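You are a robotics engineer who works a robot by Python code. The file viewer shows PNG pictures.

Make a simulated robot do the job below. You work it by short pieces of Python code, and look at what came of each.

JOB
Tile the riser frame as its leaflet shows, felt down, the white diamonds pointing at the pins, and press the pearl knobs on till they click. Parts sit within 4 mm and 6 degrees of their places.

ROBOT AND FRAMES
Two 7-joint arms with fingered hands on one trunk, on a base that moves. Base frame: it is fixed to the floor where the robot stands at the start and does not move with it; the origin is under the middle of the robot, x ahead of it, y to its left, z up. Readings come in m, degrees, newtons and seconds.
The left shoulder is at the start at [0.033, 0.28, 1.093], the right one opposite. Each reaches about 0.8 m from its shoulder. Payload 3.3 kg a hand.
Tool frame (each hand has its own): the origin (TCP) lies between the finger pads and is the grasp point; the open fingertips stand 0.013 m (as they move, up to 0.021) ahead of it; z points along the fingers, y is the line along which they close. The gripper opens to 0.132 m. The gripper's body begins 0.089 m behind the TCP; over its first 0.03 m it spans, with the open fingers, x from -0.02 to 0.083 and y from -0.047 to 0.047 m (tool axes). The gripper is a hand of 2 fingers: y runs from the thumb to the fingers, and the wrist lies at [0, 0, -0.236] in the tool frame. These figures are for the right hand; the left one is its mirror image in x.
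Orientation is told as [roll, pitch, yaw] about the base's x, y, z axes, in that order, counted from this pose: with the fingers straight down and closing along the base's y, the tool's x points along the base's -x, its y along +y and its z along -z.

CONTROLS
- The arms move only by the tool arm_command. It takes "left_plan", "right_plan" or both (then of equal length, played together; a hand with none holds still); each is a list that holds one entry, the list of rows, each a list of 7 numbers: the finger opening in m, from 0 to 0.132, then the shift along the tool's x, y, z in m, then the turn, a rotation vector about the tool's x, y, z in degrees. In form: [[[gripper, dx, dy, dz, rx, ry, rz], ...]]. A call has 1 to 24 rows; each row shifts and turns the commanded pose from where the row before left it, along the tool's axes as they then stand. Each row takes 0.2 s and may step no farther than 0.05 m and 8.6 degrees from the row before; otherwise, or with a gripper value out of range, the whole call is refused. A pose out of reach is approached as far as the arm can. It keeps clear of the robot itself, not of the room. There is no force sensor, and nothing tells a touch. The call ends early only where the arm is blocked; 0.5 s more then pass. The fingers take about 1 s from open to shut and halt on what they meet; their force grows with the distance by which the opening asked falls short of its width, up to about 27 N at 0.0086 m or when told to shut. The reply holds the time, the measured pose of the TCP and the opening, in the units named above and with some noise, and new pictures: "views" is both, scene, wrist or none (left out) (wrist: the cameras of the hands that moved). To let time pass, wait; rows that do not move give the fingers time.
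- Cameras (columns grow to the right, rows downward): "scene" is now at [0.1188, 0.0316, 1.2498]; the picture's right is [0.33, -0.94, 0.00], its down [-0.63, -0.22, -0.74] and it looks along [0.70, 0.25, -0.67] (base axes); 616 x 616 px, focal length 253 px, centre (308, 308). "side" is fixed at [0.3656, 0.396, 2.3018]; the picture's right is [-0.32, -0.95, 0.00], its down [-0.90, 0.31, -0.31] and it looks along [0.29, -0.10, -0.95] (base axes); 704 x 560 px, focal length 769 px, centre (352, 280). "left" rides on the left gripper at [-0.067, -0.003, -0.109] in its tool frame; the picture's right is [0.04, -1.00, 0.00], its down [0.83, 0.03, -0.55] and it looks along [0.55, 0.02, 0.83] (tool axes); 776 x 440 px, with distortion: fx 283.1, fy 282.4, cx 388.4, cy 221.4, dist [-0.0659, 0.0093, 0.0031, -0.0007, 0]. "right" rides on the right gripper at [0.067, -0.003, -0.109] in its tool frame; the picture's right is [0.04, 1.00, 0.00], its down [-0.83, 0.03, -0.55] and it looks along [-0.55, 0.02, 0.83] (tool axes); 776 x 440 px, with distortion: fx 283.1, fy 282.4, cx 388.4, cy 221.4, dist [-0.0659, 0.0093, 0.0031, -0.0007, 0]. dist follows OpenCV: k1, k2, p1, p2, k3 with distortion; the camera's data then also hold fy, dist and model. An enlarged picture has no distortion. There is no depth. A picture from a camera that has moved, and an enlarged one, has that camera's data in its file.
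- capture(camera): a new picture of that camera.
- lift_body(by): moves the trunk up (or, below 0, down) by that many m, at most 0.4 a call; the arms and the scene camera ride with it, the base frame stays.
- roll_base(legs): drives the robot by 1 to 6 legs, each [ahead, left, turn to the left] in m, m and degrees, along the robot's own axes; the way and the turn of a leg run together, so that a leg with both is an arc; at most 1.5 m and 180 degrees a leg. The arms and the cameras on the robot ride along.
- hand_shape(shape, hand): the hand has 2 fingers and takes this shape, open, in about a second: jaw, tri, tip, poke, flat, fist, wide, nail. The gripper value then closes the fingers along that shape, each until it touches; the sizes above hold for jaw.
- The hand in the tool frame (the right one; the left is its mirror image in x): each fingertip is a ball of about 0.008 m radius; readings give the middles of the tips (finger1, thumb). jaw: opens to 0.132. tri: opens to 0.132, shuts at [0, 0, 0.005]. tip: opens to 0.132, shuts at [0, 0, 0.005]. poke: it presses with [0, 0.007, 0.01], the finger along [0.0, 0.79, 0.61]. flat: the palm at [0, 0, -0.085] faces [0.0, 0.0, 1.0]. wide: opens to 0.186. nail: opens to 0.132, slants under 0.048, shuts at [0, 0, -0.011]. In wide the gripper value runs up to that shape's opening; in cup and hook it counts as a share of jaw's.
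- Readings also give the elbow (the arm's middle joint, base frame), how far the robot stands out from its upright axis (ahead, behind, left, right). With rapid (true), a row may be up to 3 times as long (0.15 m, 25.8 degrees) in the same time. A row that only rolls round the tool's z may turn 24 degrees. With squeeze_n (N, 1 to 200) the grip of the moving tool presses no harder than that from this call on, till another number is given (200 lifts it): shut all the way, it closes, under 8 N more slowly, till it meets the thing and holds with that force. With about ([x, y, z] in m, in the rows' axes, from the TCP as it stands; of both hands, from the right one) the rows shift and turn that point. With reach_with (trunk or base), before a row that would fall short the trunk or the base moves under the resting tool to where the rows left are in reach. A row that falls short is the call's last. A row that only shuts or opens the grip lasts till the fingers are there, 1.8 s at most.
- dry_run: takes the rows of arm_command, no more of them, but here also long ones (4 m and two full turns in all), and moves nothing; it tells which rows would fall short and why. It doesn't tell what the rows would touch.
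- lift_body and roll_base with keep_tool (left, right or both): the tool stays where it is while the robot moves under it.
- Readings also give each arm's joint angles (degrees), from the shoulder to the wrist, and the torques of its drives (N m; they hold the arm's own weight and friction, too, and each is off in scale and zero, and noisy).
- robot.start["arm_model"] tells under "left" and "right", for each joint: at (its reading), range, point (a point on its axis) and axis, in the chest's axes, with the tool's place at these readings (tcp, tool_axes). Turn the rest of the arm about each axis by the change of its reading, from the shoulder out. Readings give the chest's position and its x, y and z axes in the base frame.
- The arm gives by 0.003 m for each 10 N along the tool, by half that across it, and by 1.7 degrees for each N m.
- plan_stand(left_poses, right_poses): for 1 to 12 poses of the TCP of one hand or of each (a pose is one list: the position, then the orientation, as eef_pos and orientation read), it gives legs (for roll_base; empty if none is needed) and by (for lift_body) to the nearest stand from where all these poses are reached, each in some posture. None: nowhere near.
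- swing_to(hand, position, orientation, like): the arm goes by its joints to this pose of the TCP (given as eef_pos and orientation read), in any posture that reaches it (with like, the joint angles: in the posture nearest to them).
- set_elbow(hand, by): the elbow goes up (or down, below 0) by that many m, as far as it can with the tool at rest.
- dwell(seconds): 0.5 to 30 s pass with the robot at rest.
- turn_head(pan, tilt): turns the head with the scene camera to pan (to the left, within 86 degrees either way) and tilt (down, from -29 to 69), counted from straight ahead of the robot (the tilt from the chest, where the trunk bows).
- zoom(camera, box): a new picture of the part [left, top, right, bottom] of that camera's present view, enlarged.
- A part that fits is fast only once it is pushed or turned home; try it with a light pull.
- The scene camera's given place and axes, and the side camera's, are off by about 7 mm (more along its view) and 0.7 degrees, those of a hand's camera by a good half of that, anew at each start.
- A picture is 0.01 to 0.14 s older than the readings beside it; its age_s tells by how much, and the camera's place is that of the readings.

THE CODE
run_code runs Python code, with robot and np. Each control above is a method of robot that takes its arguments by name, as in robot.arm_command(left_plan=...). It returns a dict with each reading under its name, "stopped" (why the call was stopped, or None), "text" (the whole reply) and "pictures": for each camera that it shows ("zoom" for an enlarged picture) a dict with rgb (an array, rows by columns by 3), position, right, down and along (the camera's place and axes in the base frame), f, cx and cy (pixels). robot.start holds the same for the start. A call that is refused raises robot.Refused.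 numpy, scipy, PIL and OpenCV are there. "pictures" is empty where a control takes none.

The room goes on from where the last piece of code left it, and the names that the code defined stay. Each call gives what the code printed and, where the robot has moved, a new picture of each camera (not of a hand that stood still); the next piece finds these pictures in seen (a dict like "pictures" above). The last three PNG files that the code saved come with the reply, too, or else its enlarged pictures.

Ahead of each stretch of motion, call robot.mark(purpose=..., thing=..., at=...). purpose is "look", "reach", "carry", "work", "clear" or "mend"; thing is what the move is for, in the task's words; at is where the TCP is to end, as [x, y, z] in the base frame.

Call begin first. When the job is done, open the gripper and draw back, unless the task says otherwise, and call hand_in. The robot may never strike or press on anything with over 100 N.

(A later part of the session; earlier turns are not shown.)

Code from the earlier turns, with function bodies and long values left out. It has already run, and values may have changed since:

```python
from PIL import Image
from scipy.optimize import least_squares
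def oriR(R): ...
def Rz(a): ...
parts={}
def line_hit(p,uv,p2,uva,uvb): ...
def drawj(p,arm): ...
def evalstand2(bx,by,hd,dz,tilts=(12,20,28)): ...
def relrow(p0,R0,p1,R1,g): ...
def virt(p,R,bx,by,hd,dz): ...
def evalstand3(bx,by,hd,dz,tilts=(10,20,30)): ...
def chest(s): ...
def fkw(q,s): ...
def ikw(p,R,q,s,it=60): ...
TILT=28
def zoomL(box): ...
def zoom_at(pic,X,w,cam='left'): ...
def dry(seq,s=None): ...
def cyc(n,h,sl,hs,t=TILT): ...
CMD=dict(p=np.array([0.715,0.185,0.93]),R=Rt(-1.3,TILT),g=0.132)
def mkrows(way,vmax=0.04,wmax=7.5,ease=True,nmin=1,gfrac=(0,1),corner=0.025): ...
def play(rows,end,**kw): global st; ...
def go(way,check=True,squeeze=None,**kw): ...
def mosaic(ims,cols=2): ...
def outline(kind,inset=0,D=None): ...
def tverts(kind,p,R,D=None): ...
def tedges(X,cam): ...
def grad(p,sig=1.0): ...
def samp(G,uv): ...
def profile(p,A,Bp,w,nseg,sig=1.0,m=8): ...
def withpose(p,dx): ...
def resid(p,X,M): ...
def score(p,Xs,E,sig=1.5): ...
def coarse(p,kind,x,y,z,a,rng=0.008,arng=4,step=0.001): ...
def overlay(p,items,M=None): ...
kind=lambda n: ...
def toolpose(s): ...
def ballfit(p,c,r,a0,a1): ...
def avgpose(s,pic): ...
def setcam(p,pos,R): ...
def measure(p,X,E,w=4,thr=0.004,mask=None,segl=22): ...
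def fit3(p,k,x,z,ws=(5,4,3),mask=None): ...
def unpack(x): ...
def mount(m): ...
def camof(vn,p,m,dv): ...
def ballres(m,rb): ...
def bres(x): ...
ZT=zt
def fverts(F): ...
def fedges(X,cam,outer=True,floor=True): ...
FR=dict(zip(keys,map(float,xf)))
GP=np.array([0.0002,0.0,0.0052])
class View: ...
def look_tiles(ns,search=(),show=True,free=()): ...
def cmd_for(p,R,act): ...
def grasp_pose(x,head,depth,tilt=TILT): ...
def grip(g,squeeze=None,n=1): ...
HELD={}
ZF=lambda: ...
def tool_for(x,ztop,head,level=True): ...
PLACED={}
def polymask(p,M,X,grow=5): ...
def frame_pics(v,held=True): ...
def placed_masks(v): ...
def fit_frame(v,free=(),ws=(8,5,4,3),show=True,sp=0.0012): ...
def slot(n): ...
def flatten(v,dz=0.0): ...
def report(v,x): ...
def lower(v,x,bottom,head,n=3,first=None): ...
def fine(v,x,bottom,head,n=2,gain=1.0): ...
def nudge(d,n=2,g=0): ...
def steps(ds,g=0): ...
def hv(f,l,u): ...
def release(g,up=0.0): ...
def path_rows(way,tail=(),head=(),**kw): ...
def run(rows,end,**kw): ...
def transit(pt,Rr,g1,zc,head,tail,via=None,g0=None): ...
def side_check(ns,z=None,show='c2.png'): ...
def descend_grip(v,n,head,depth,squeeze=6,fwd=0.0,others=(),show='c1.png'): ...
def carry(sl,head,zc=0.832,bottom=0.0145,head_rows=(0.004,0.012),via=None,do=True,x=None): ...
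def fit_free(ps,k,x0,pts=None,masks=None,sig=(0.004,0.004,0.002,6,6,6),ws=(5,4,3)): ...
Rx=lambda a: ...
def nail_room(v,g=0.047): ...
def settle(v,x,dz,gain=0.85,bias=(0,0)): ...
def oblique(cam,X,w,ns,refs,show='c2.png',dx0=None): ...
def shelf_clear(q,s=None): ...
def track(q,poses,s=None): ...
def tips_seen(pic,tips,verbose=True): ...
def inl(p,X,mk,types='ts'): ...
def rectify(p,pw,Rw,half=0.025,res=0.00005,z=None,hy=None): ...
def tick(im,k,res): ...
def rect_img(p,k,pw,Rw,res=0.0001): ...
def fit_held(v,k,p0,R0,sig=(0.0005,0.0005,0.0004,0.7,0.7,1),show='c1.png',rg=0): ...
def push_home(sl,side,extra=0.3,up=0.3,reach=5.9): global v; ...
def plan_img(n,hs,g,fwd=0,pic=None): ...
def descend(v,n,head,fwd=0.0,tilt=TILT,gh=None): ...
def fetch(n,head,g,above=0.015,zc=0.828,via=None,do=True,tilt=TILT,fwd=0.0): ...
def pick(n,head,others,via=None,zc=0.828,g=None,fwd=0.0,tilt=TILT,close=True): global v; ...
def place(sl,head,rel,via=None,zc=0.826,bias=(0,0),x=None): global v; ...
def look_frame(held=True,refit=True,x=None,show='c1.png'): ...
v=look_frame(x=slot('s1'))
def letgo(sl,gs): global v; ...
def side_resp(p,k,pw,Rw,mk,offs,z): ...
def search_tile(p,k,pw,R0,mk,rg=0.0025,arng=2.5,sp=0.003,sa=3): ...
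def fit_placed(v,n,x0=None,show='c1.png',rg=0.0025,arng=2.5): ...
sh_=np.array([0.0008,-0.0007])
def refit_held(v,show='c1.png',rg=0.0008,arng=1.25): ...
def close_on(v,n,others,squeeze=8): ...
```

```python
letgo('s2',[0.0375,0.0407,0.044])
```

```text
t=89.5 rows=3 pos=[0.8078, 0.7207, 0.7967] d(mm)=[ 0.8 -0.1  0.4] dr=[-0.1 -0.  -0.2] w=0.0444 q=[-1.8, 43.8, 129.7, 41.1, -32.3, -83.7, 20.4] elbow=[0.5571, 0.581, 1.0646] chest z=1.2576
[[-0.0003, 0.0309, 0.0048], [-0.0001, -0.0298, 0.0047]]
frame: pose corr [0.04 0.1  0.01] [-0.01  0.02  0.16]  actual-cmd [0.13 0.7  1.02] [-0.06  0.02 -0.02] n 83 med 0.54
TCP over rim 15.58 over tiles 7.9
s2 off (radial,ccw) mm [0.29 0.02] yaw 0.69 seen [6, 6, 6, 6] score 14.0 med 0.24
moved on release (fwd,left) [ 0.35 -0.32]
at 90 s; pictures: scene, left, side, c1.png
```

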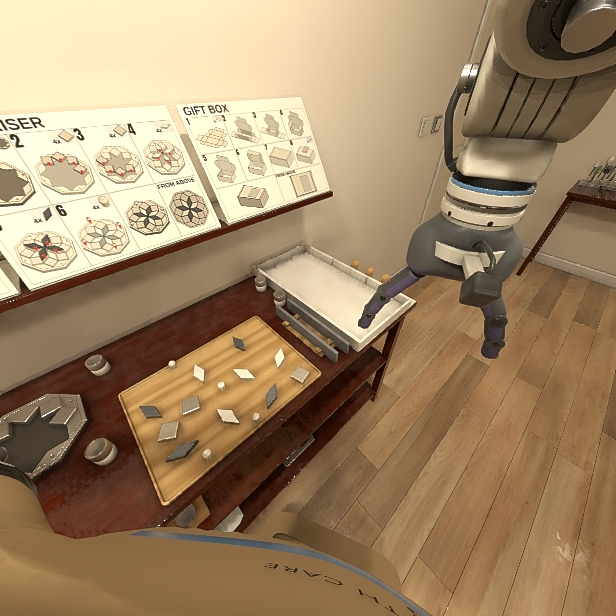

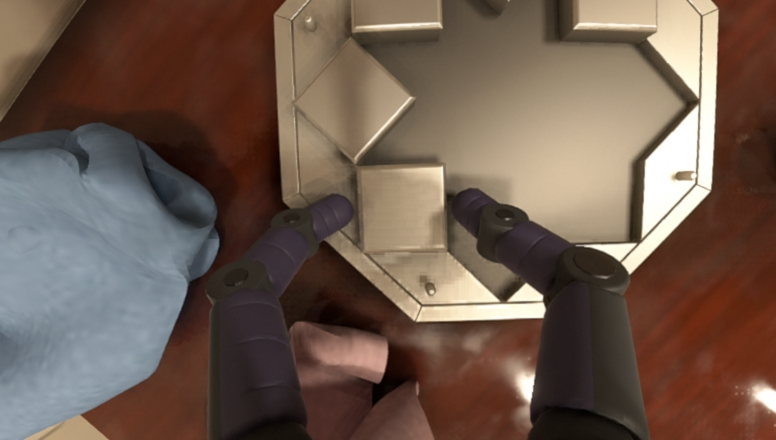

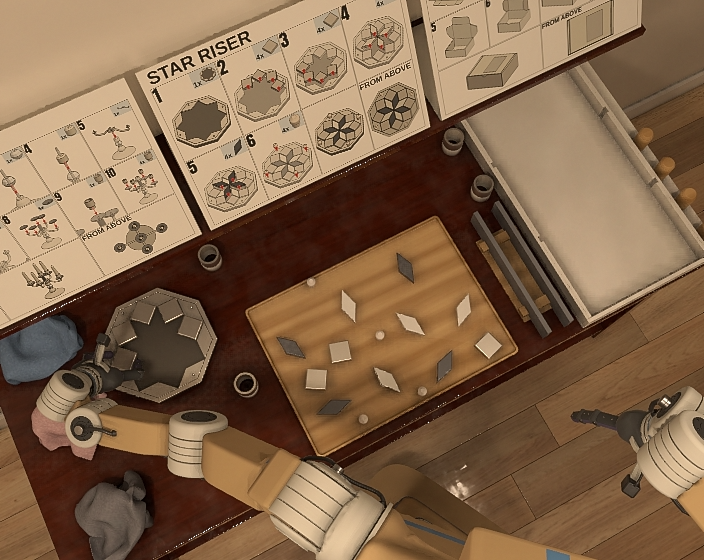

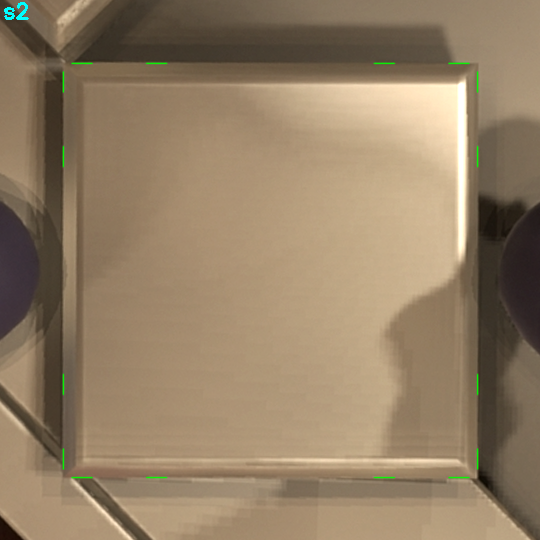

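```python
THING='sixth square tile'
side_check(['S6'],show=None)
if pick('S6',parts['S6'][2],['W1','S7','W4'],via=(0.05,0),zc=0.832):
    Image.open('c1.png').save('c2.png')
    print(carry('s3',9,zc=0.832,via=(0.06,0),do=False))
```

```text
side: S6 [ 0.6903  0.3057 -7.6954] [-0.15  0.06  0.12] n 38 med 0.11
t=93.7 rows=16 pos=[0.6882, 0.3038, 0.7962] d(mm)=[-0.5 -1.6  0.1] dr=[-0.1  0.   0.1] w=0.0509 q=[-19.9, 27.5, -9.2, 120.5, 26.9, -81.2, 130.1] elbow=[0.466, 0.556, 1.0059] chest z=1.2571
pose corr [-0.5   1.02 -0.34] [0.01 0.07 0.01]  actual-cmd [-0.81 -0.45 -0.1 ] [-0.09  0.14  0.13]
  S6 [ 0.6903  0.3054 -7.7296] vs map [-0.22 -0.3   0.08] n 56 med 0.3
  W1 [0.7761 0.2591 2.9032] vs map [-0.06 -0.21  0.04] n 40 med 0.45
  S7 [  0.6519   0.3681 -22.3275] vs map [-0.16 -0.49 -0.15] n 32 med 0.24
  W4 [ 0.61    0.2385 27.6169] vs map [ 2.89  3.54 -0.  ] n 19 med 0.55
t=94.6 rows=3 pos=[0.6886, 0.306, 0.7826] d(mm)=[-0.2 -0.1  1.5] dr=[-0. -0.  0.] w=0.0509 q=[-20.2, 25.5, -8.6, 117.7, 26.5, -78.1, 129.0] elbow=[0.4573, 0.5566, 1.0014] chest z=1.2571
pose corr [ 0.34  0.49 -0.55] [ 0.01  0.02 -0.01]  actual-cmd [-0.27 -0.06  0.92] [-0.    0.02 -0.04]
  S6 [ 0.6907  0.3056 -7.7458] vs map [ 0.43  0.26 -0.02] n 55 med 0.29
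  W1 [0.7763 0.2592 2.8243] vs map [ 0.12 -0.1  -0.04] n 38 med 0.4
  S7 [  0.6516   0.3665 -22.1334] vs map [-0.47 -2.1   0.05] n 32 med 0.79
  W4 [ 0.6072  0.2384 27.7053] vs map [0.07 3.43 0.08] n 5 med 1.22
grip height 3.14
t=95.9 rows=1 pos=[0.6886, 0.3059, 0.7826] d(mm)=[-0.2 -0.2  1.5] dr=[-0. -0.  0.] w=0.0383 q=[-20.2, 25.5, -8.6, 117.7, 26.5, -78.1, 129.0] elbow=[0.4568, 0.5554, 1.0013] chest z=1.257
[[0.0004, 0.0262, 0.0054], [-0.0008, -0.0269, 0.0041]]
pose corr [ 0.35  1.05 -0.2 ] [ 0.02  0.   -0.06]  actual-cmd [-0.27  0.42  1.32] [-0.    0.01 -0.1 ]
  W1 [0.7763 0.2595 2.7412] vs map [ 0.18  0.23 -0.12] n 37 med 0.38
  S7 [  0.6516   0.3674 -22.312 ] vs map [-0.42 -1.27 -0.13] n 22 med 0.56
  W4 [ 0.6072  0.2349 27.6388] vs map [ 0.02 -0.02  0.02] n 12 med 0.41
held: moved [-0.25  0.6 ] -0.08 dz -0.02 in tool [ 0.03 -0.06  4.09] score 12.5 med 0.16
TCP over top 3.62
('every row is in reach', 15)
at 96 s; pictures: scene, left, side, c0.png, c1.png, c2.png
```

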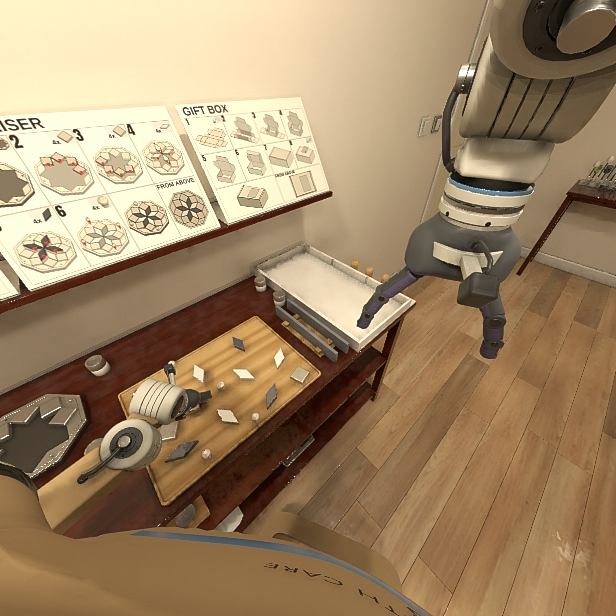

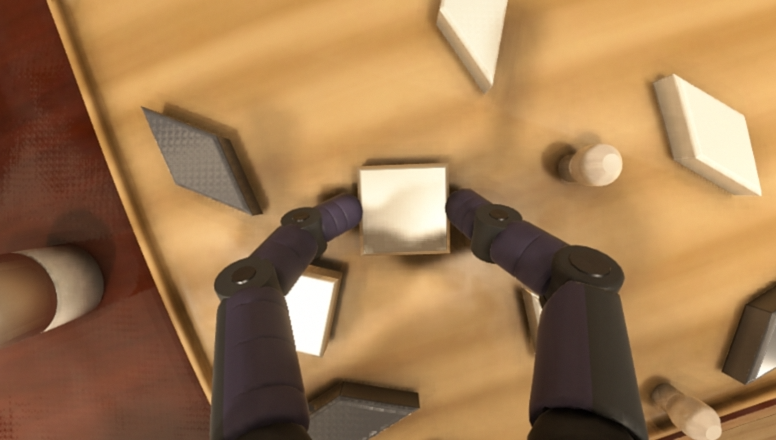

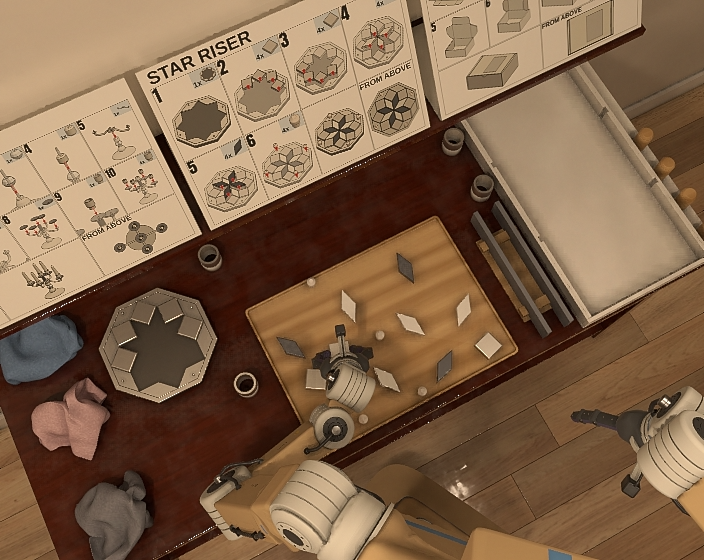

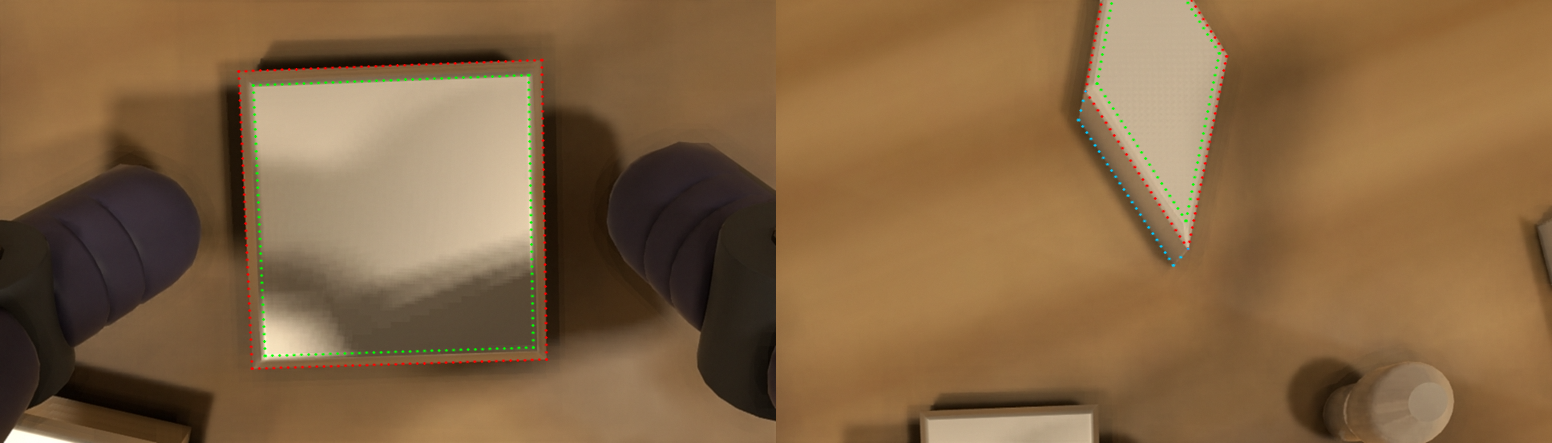

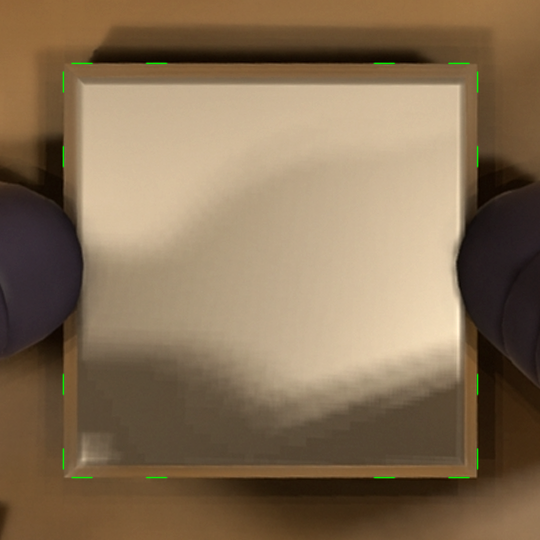

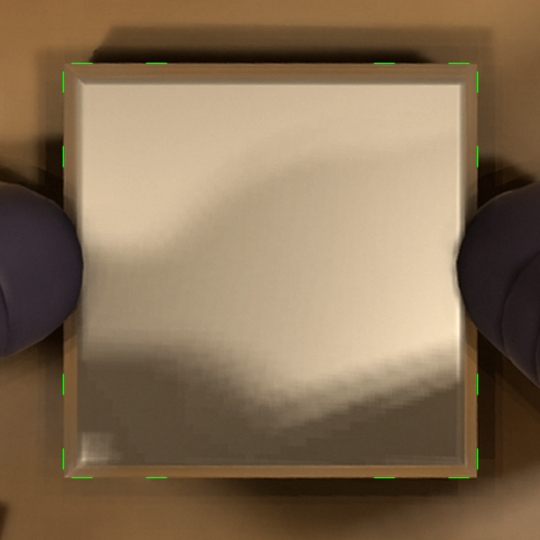

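```python
GH=0.0021
def deepen(dz,others):
    global v
    pw=v.p+v.R@HELD['p']; Rw=v.R@HELD['R']; p=CMD['p']+[0,0,-dz]
    play([[0,0,0,0,0,0,0],[0,*map(float,CMD['R'].T@[0,0,-dz]),0,0,0]],(p,CMD['R'],0),squeeze_n=1.5)
    grip(0,8); v=look_tiles(others,show=False); HELD.update(p=v.R.T@(pw-v.p),R=v.R.T@Rw); refit_held(v,rg=0.0015); print('TCP over top',round((v.p[2]-ZT)*1e3,2))
robot.mark(purpose='reach',thing=THING,at=list(map(float,CMD['p']-[0,0,0.0012])))
deepen(0.0012,['W1','D2','W2'])
```

```text
t=96.8 rows=2 pos=[0.6886, 0.3051, 0.7819] d(mm)=[-0.2 -1.   2. ] dr=[-0.1  0.  -0. ] w=0.039 q=[-20.3, 25.0, -8.1, 117.5, 26.2, -77.8, 128.6] elbow=[0.4549, 0.556, 1.0018] chest z=1.2571
t=97.5 rows=1 pos=[0.6886, 0.3051, 0.7818] d(mm)=[-0.2 -1.   1.9] dr=[-0.1  0.  -0. ] w=0.0371 q=[-20.3, 25.0, -8.1, 117.5, 26.2, -77.8, 128.6] elbow=[0.4549, 0.556, 1.0018] chest z=1.2571
pose corr [-0.33  0.57 -0.29] [0.1  0.04 0.01]  actual-cmd [-0.19 -0.07  1.38] [ 0.02  0.02 -0.  ]
  W1 [0.7762 0.2592 2.8472] vs map [ 0.02 -0.12 -0.01] n 37 med 0.45
  D2 [ 0.7305  0.398  35.6736] vs map [-0.01 -0.16 -0.  ] n 64 med 0.54
  W2 [ 0.7006  0.1512 32.3092] vs map [ 0.06  0.17 -0.12] n 68 med 0.6
held: moved [ 0.12 -0.51] 0.15 dz -0.22 in tool [-0.54 -0.07  3.09] score 12.5 med 0.16
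TCP over top 2.48
at 97 s; pictures: scene, side, c1.png
```

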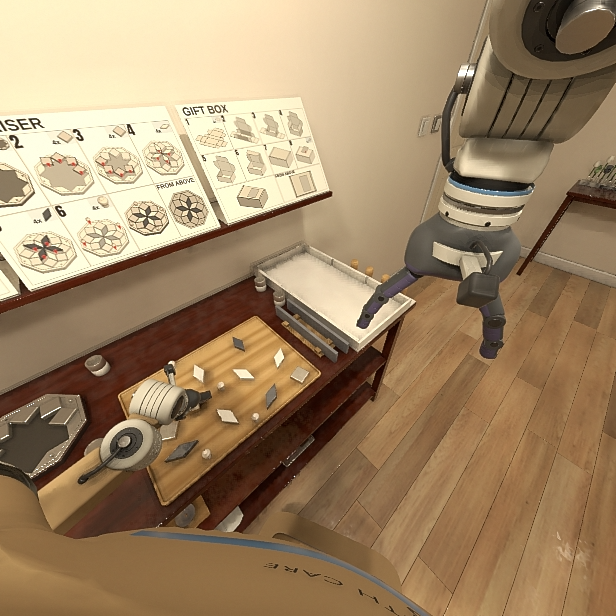

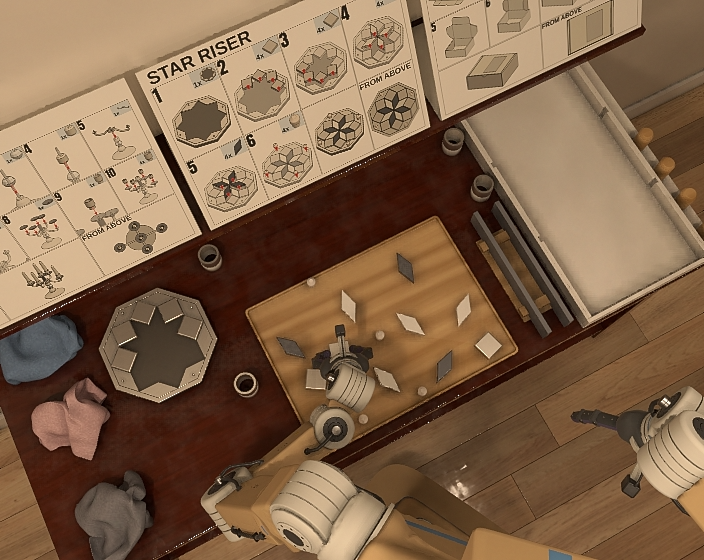

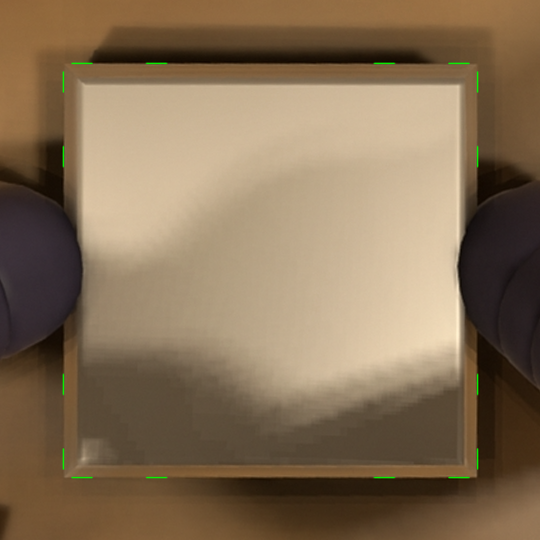

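```python
place('s3',9,FR['zr']+0.0162,via=(0.06,0),zc=0.832)
```

```text
t=100.8 rows=15 pos=[0.7615, 0.6901, 0.806] d(mm)=[ 0.3 -0.2 -0.1] dr=[ 0.   0.3 -0.1] w=0.036 q=[19.1, 16.0, 111.6, 93.8, 7.7, -84.3, 28.3] elbow=[0.5325, 0.4297, 0.9973] chest z=1.2585
shelf [0.198 0.145]
frame: pose corr [ 0.11 -0.26 -0.32] [0.04 0.12 0.15]  actual-cmd [-0.11  0.12  0.5 ] [-0.02  0.43  0.09] n 70 med 0.46
held: moved [0.83 0.82] -0.05 dz -0.85 in tool [-1.38  0.6   3.53] score 7.9 med 0.23
tile-slot mm [1.19 0.34] in hand axes (fwd,left) [1.23 0.14] yaw 0.04 bottom over floor 14.68
TCP over rim 24.85 over tiles 17.17
ask [-0.96 -0.27] -8.65 0
t=102.4 rows=3 pos=[0.7607, 0.6907, 0.7976] d(mm)=[0.4 0.7 0.2] dr=[0.  0.3 0. ] w=0.036 q=[19.5, 15.9, 112.6, 92.5, 7.3, -82.7, 27.6] elbow=[0.5292, 0.4309, 0.9978] chest z=1.2586
frame: pose corr [ 0.64 -1.26  0.32] [0.03 0.15 0.08]  actual-cmd [0.54 0.07 0.74] [0.06 0.45 0.08] n 77 med 0.49
held: moved [-0.    0.01] -0.02 dz -0.75 in tool [-1.38  0.62  3.53] score 9.6 med 0.25
tile-slot mm [0.89 0.04] in hand axes (fwd,left) [ 0.89 -0.1 ] yaw 0.01 bottom over floor 6.27
TCP over rim 16.44 over tiles 8.76
at 102 s; pictures: scene, left, side, c1.png
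```

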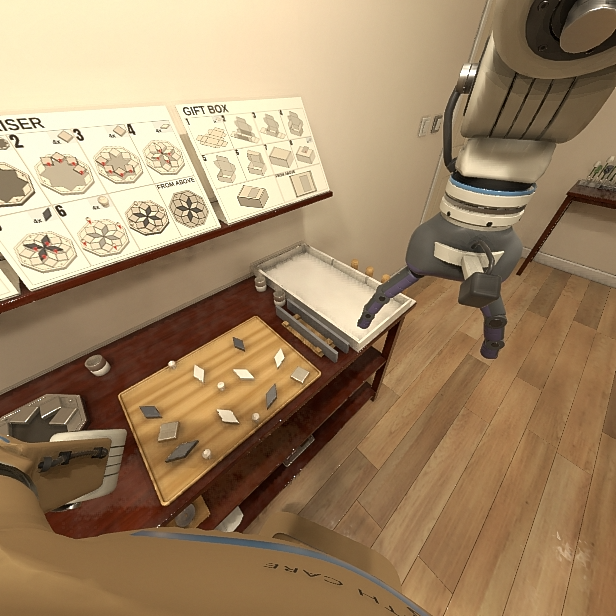

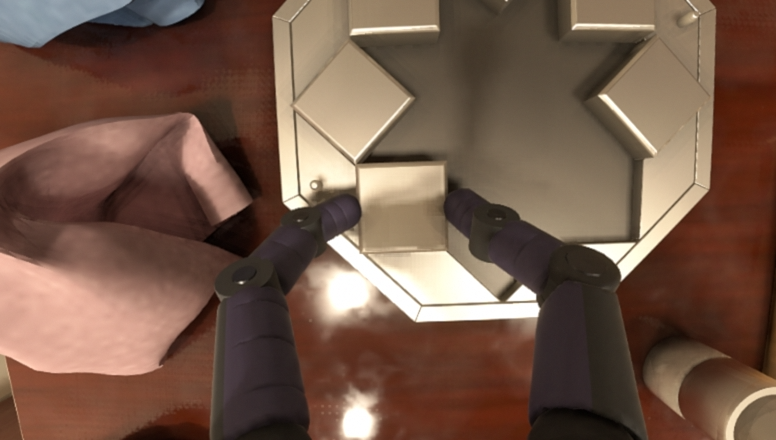

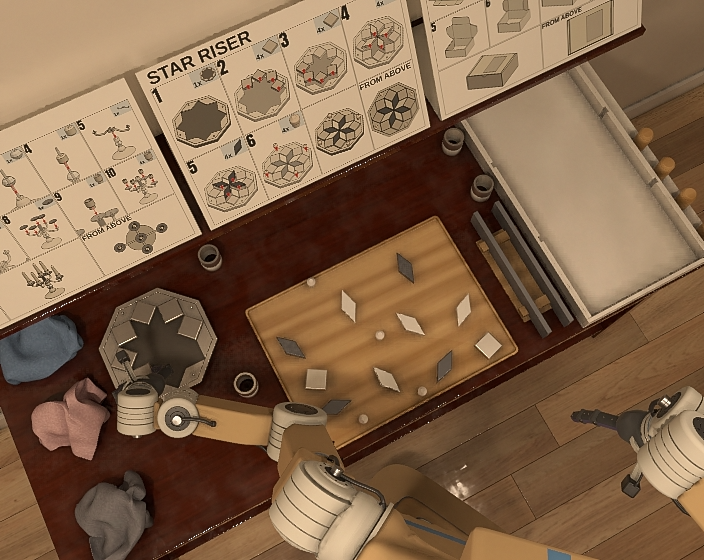

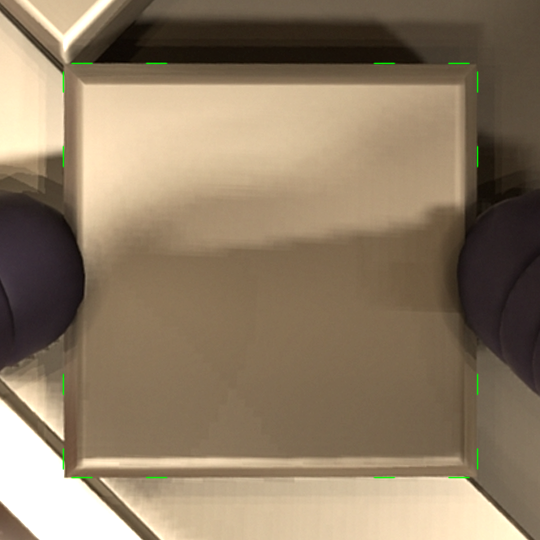

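```python
steps([hv(-0.8,0.15,-0.2),hv(0,0,0)]); v=look_frame(x=slot('s3'))
```

```text
t=102.9 rows=2 pos=[0.7596, 0.6907, 0.7969] d(mm)=[ 0.2  0.6 -0.3] dr=[0.  0.3 0. ] w=0.036 q=[19.6, 15.8, 112.7, 92.7, 7.2, -82.8, 27.5] elbow=[0.5292, 0.4309, 0.9978] chest z=1.2586
frame: pose corr [ 0.12 -0.61  0.71] [0.05 0.15 0.08]  actual-cmd [0.34 0.26 1.13] [0.07 0.44 0.09] n 72 med 0.47
held: moved [0. 0.] -0.01 dz -0.76 in tool [-1.38  0.62  3.53] score 9.6 med 0.24
tile-slot mm [-0.13  0.25] in hand axes (fwd,left) [-0.08  0.27] yaw 0.01 bottom over floor 6.46
TCP over rim 16.63 over tiles 8.95
at 103 s; pictures: scene, side, c1.png
```

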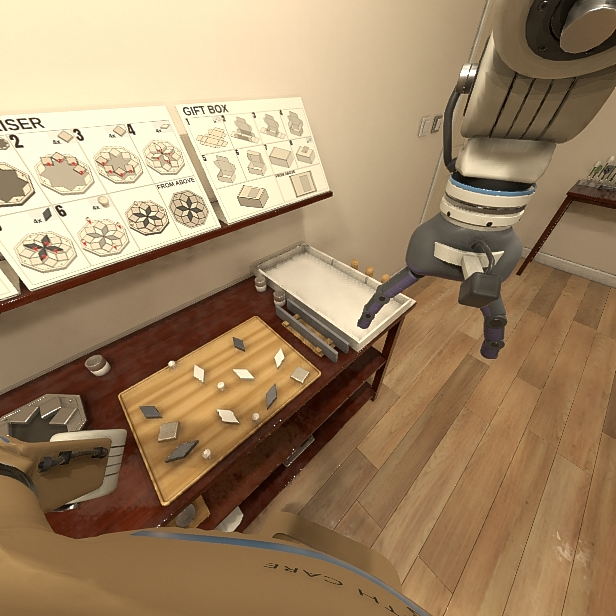

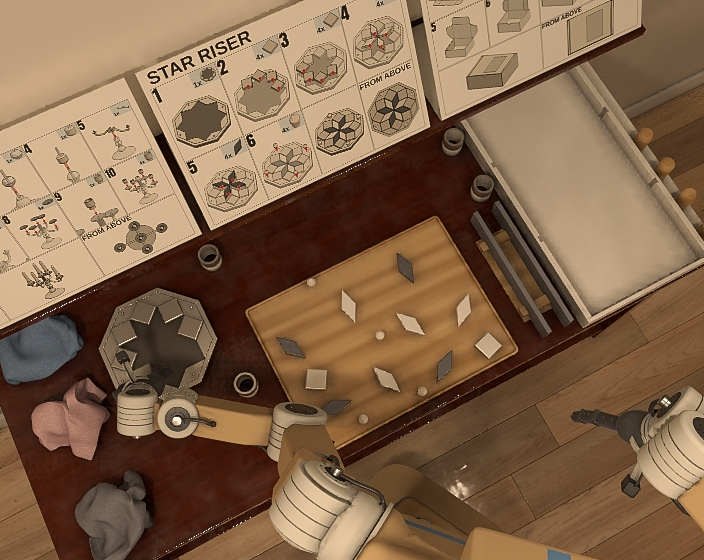

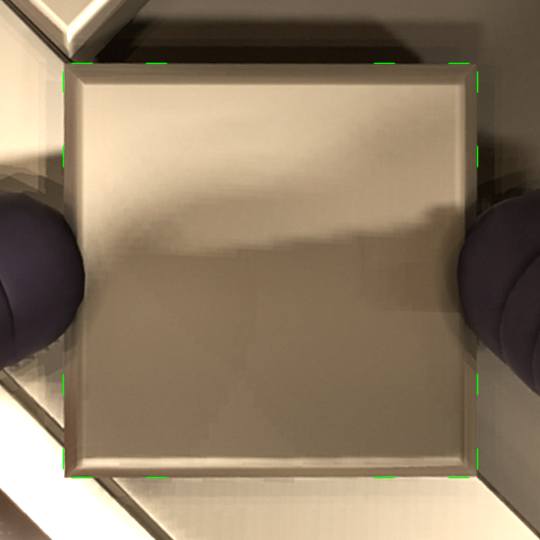

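```python
letgo('s3',[0.0375,0.0407,0.044])
for tl in (28,20,14):
    print(tl,fetch('S8',parts['S8'][2],0.05,do=False,via=(0.10,0),zc=0.832,tilt=tl))
print(fetch('S7',parts['S7'][2],0.051,do=False,via=(0.07,0),zc=0.832))
```

```text
t=103.9 rows=3 pos=[0.7597, 0.6906, 0.797] d(mm)=[ 0.3  0.5 -0.2] dr=[0.  0.3 0. ] w=0.0429 q=[19.6, 15.8, 112.7, 92.7, 7.3, -82.8, 27.5] elbow=[0.5292, 0.4309, 0.9978] chest z=1.2586
[[0.0, 0.0299, 0.0049], [-0.0001, -0.0304, 0.0051]]
frame: pose corr [ 0.09 -0.55  0.69] [0.03 0.12 0.06]  actual-cmd [0.39 0.27 1.21] [0.05 0.41 0.07] n 78 med 0.58
TCP over rim 16.71 over tiles 9.03
s3 off (radial,ccw) mm [0.32 0.13] yaw 0.02 seen [6, 6, 6, 6] score 14.0 med 0.22
moved on release (fwd,left) [-0.24 -0.14]
28 ("left hand would fall short: row 22, 24 (row 22: the arm would meet the robot's body; short by 0.006 m and 0.0 degrees; another posture of the arm reaches the last pose; with reach_with the robot looks for a place from which the rows are in reach)", 24)
20 ('every row is in reach', 24)
14 ('every row is in reach', 24)
("left hand would fall short: row 11, 12, 13, 14, 15 (row 11: the arm would meet the robot's body; short by 0.01 m and 1.0 degrees; another posture of the arm reaches the last pose; with reach_with the robot looks for a place from which the rows are in reach)", 15)
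at 104 s; pictures: scene, left, side, c1.png
```

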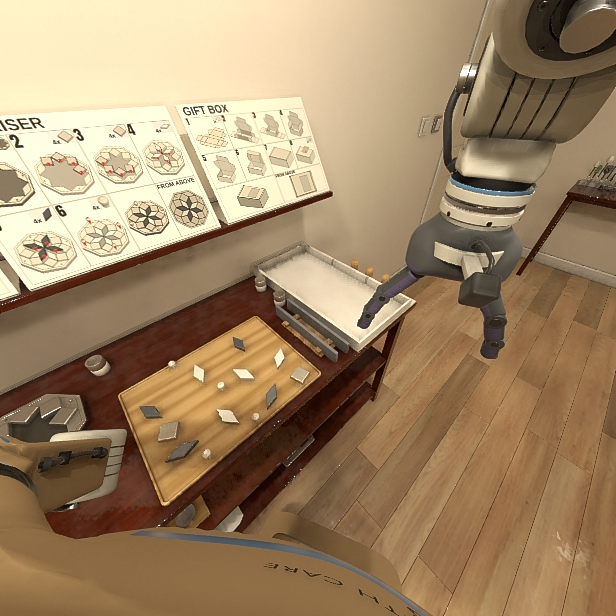

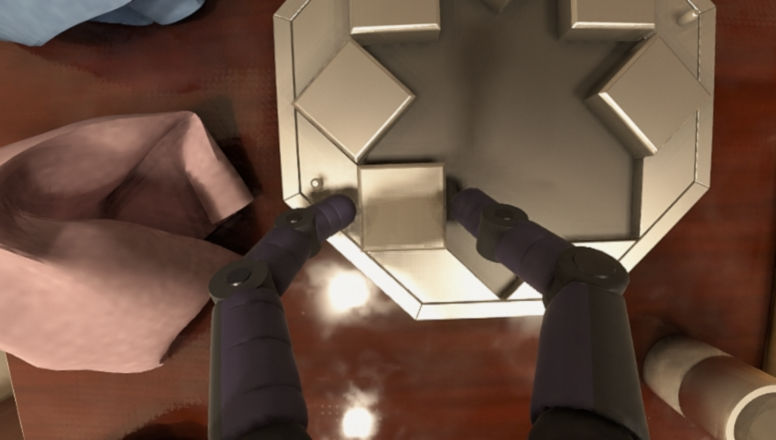

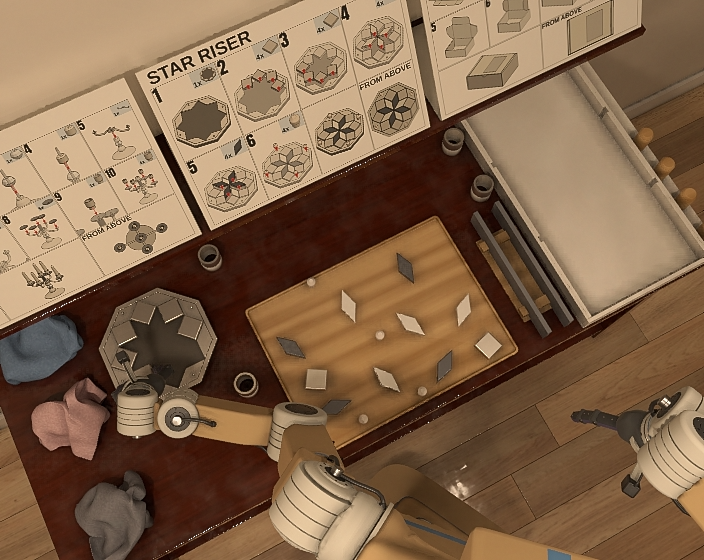

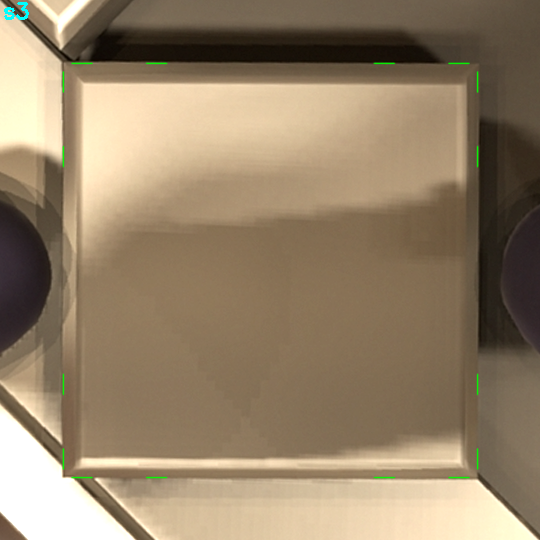

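```python
THING='seventh square tile'
side_check(['S8'],show=None)
def pick(n,head,others,via=None,zc=0.828,g=None,fwd=0.0,tilt=TILT,close=True):
    global v
    g=g or (0.051 if n[0]=='S' else 0.039)
    fetch(n,head,g,zc=zc,via=via,tilt=tilt,fwd=fwd)
    x0=np.array(parts[n]); v=look_tiles([n]+others,free=[n],show=True); x=v.tiles[n]
    rr=resid(v.cam(v.z[n]),tverts(kind(n),np.array([x[0],x[1],ZT]),Rz(x[2])),v.P[n][1])
    if np.linalg.norm(x[:2]-x0[:2])>0.0018 or np.median(abs(rr))>1.1 or len(rr)<30: print('NOT AS MAPPED, stopped above it'); return False
    parts[n]=list(x); descend(v,n,head+x[2]-x0[2],fwd,tilt)
    for k in range(2):
        v=look_tiles([n]+others,free=[n],show=False); h=(v.p+v.R@GP)[2]+0.0046-ZT; print('grip height',round(h*1e3,2))
        if h<0.0029 or k: break
        steps([[0,0,-(h-0.0023)*1e3]],g=g)
    if not close or h>0.0032: print('not closed'); return False
    v=close_on(v,n,others); return True
if pick('S8',parts['S8'][2],['W3','D4'],via=(0.10,0),zc=0.832,g=0.05,tilt=20):
    Image.open('c1.png').save('c2.png')
    print(carry('s4',54,zc=0.832,via=(0.10,0),do=False))
```

```text
side: S8 [ 0.6071  0.0166 25.2299] [-0.38  0.93 -1.14] n 38 med 0.48
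t=109.5 rows=23 pos=[0.6055, 0.0147, 0.7955] d(mm)=[-1.   0.3 -0.9] dr=[ 0.1  0.2 -0.2] w=0.0493 q=[42.6, -11.2, -40.1, 42.2, 48.2, -91.0, 157.2] elbow=[0.4624, 0.2187, 1.0608] chest z=1.2579
pose corr [ 0.67 -0.87 -0.6 ] [ 0.03  0.   -0.03]  actual-cmd [-0.61  0.73 -0.73] [ 0.13  0.2  -0.17]
  S8 [ 0.6085  0.0149 25.1969] vs map [ 1.07 -0.79 -1.17] n 56 med 0.6
  W3 [  0.6906   0.0373 -36.6946] vs map [-3.54  1.18  0.02] n 47 med 0.61
  D4 [  0.5962   0.1148 -44.1052] vs map [ 0.24 -0.2   0.1 ] n 64 med 0.44
t=110.4 rows=3 pos=[0.6079, 0.0163, 0.7821] d(mm)=[0.2 2.8 0.4] dr=[0.3 0.1 0.2] w=0.0493 q=[41.8, -11.4, -38.0, 40.5, 42.8, -87.4, 160.9] elbow=[0.4616, 0.2234, 1.06] chest z=1.2574
pose corr [ 0.36 -0.75 -0.67] [ 0.03 -0.01 -0.02]  actual-cmd [ 0.37  1.4  -0.31] [0.19 0.15 0.06]
  S8 [ 0.6085  0.0147 25.0847] vs map [ 0.04 -0.2  -0.11] n 63 med 0.3
  W3 [  0.6903   0.0374 -36.7733] vs map [-3.84  1.23 -0.06] n 45 med 0.81
  D4 [  0.5963   0.1148 -44.1025] vs map [ 0.33 -0.21  0.1 ] n 63 med 0.45
grip height 2.16
t=111.8 rows=1 pos=[0.6077, 0.0163, 0.7819] d(mm)=[0.  2.8 0.2] dr=[0.3 0.1 0.2] w=0.0376 q=[41.7, -11.4, -38.0, 40.6, 42.8, -87.5, 160.9] elbow=[0.4616, 0.2234, 1.06] chest z=1.2574
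[[-0.0003, 0.0253, 0.0049], [0.0, -0.027, 0.0035]]
pose corr [ 0.41 -0.97 -0.16] [-0.   -0.01 -0.02]  actual-cmd [0.24 1.17 0.01] [0.15 0.17 0.04]
  W3 [  0.6903   0.0372 -36.7627] vs map [-3.8   1.1  -0.05] n 45 med 1.01
  D4 [  0.5963   0.1148 -44.0562] vs map [ 0.31 -0.19  0.15] n 62 med 0.52
held: moved [-0.24  0.31] -0.19 dz 0.44 in tool [0.5  0.14 2.83] score 10.0 med 0.15
TCP over top 2.83
('every row is in reach', 21)
at 112 s; pictures: scene, left, side, c0.png, c1.png, c2.png
```

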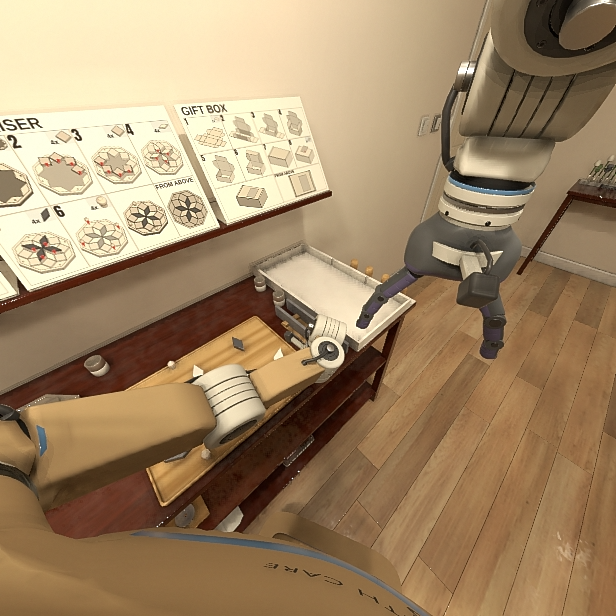

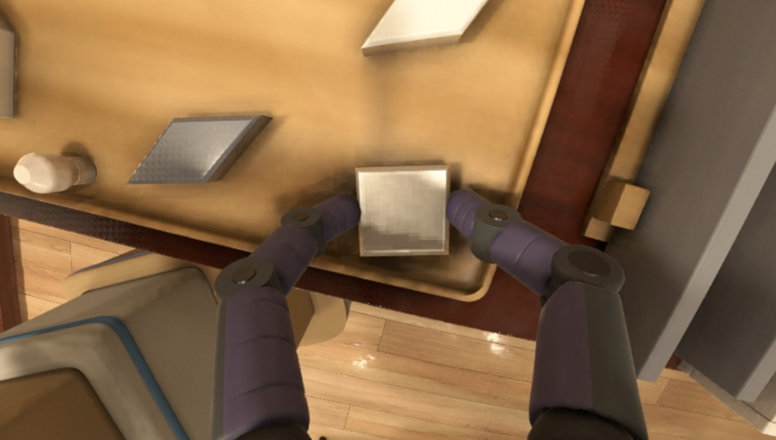

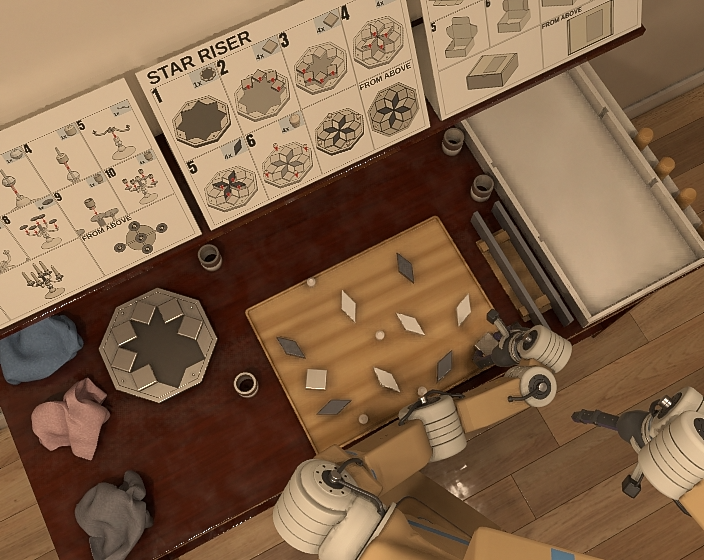

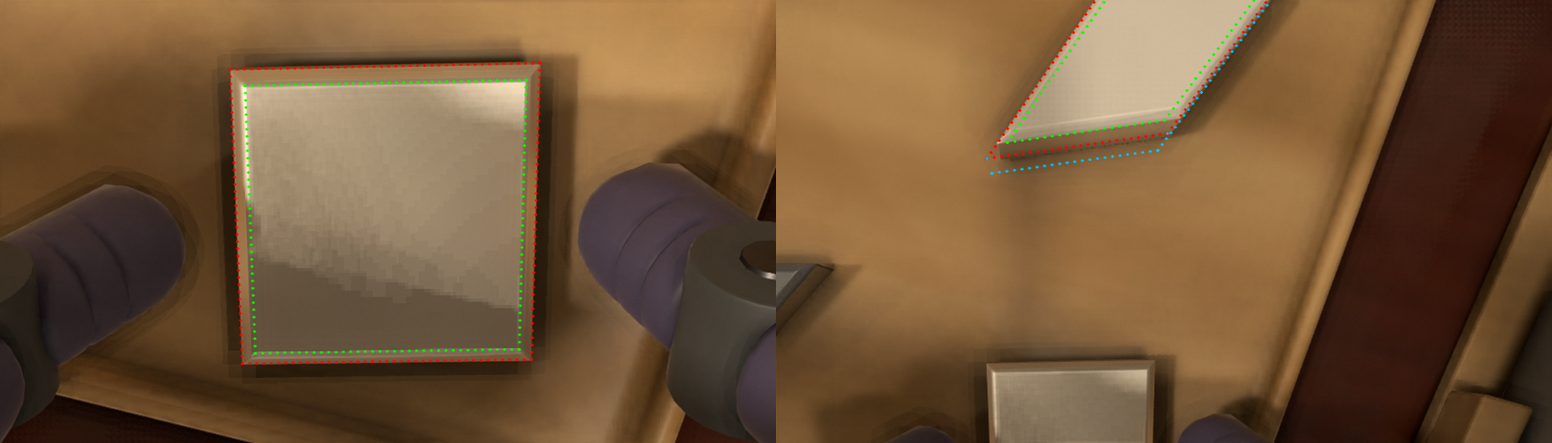

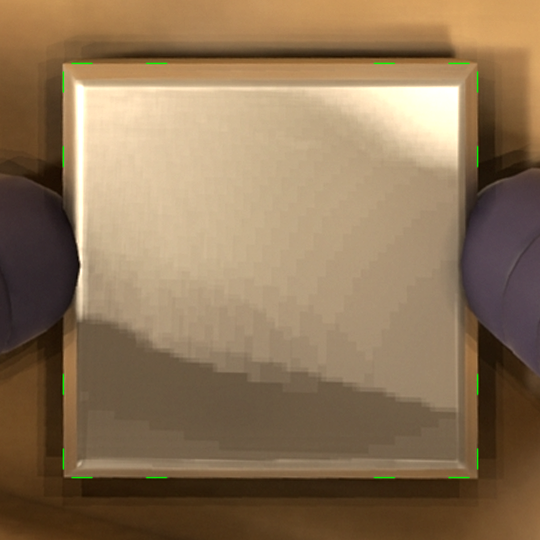

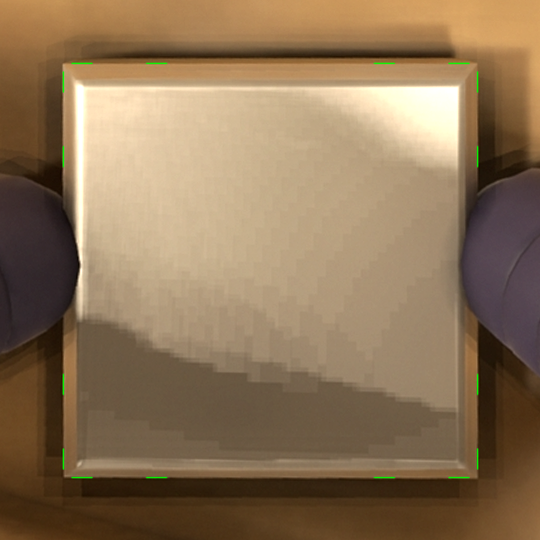

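```python
place('s4',54,FR['zr']+0.0165,via=(0.10,0),zc=0.832)
```

```text
t=117.1 rows=21 pos=[0.7518, 0.6378, 0.806] d(mm)=[ 1.3  1.3 -0.4] dr=[ 0.   0.1 -0.1] w=0.0366 q=[-9.5, 18.2, 52.2, 94.0, 64.6, -92.6, 83.5] elbow=[0.474, 0.5238, 0.9898] chest z=1.2579
shelf [0.172 0.109]
frame: pose corr [-0.37 -1.48 -0.27] [-0.01  0.1   0.12]  actual-cmd [0.1  0.37 0.3 ] [0.01 0.24 0.05] n 51 med 0.52
held: moved [ 0.3  -0.02] 0.16 dz 0.04 in tool [ 0.36 -0.11  2.88] score 11.7 med 0.2
tile-slot mm [ 0.89 -0.25] in hand axes (fwd,left) [ 0.3  -0.87] yaw 0.21 bottom over floor 14.5
TCP over rim 25.01 over tiles 17.33
ask [-0.71  0.2 ] -8.51 0
t=118.1 rows=3 pos=[0.7519, 0.6369, 0.7976] d(mm)=[ 2.1  0.2 -0.3] dr=[-0.   0.  -0.1] w=0.0366 q=[-6.8, 16.7, 54.5, 92.2, 63.1, -89.4, 81.6] elbow=[0.4729, 0.5082, 0.9863] chest z=1.2579
frame: pose corr [-0.73 -0.58 -0.14] [-0.01  0.08  0.16]  actual-cmd [ 1.4   0.06 -0.39] [-0.06  0.17  0.09] n 45 med 0.38
held: moved [ 0.01 -0.  ] 0.18 dz 0.14 in tool [ 0.36 -0.13  2.88] score 11.2 med 0.28
tile-slot mm [ 1.49 -0.37] in hand axes (fwd,left) [ 0.56 -1.43] yaw 0.44 bottom over floor 5.29
TCP over rim 15.81 over tiles 8.13
at 118 s; pictures: scene, left, side, c1.png
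```

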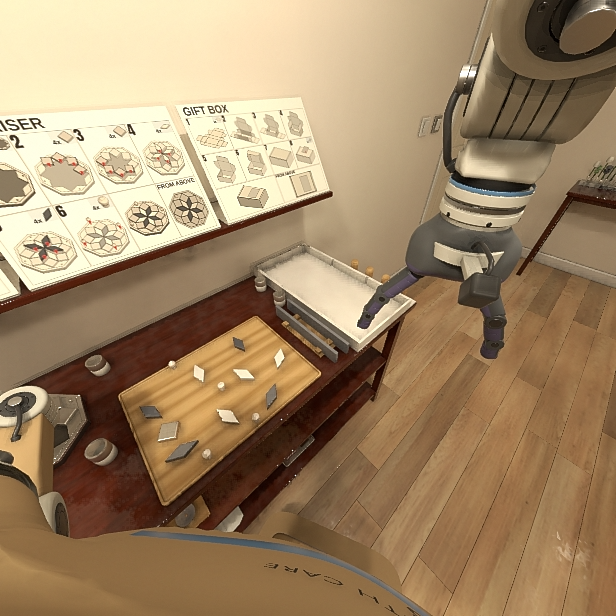

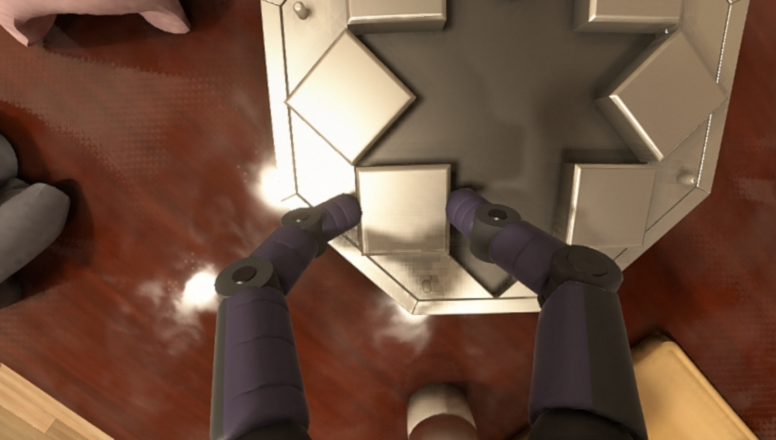

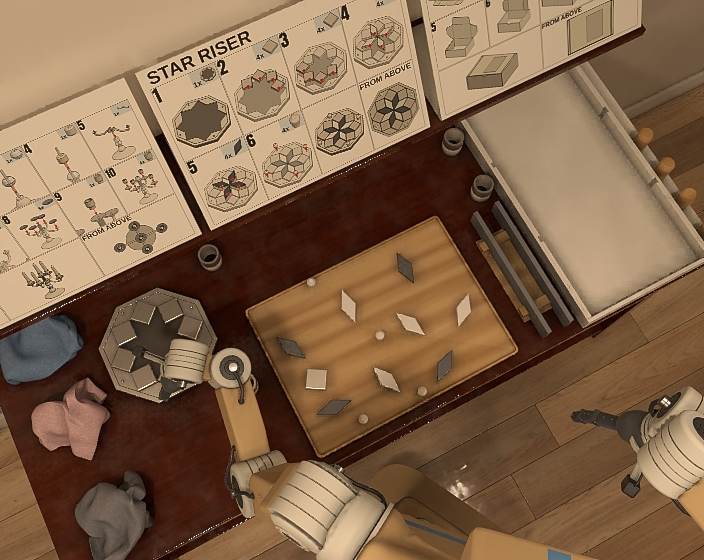

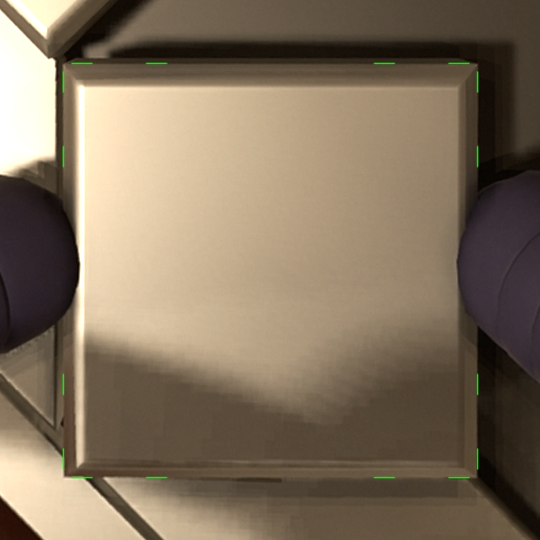

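```python
steps([hv(-0.4,1.0,0.3),hv(0,0,0)]); v=look_frame(x=slot('s4'))
```

```text
t=118.7 rows=2 pos=[0.7504, 0.6375, 0.7983] d(mm)=[1.7 0.6 0.1] dr=[ 0.1  0.  -0.1] w=0.0366 q=[-7.3, 16.6, 54.3, 92.8, 63.4, -89.8, 81.8] elbow=[0.4705, 0.5098, 0.9826] chest z=1.2579
frame: pose corr [-0.99 -0.39 -0.12] [-0.    0.07  0.14]  actual-cmd [ 0.77 -0.06 -0.09] [0.01 0.13 0.11] n 47 med 0.42
held: moved [-0.  0.] -0.14 dz 0.13 in tool [ 0.36 -0.13  2.88] score 11.1 med 0.19
tile-slot mm [-0.18 -0.24] in hand axes (fwd,left) [-0.3   0.01] yaw 0.31 bottom over floor 5.9
TCP over rim 16.41 over tiles 8.73
at 119 s; pictures: scene, side, c1.png
```

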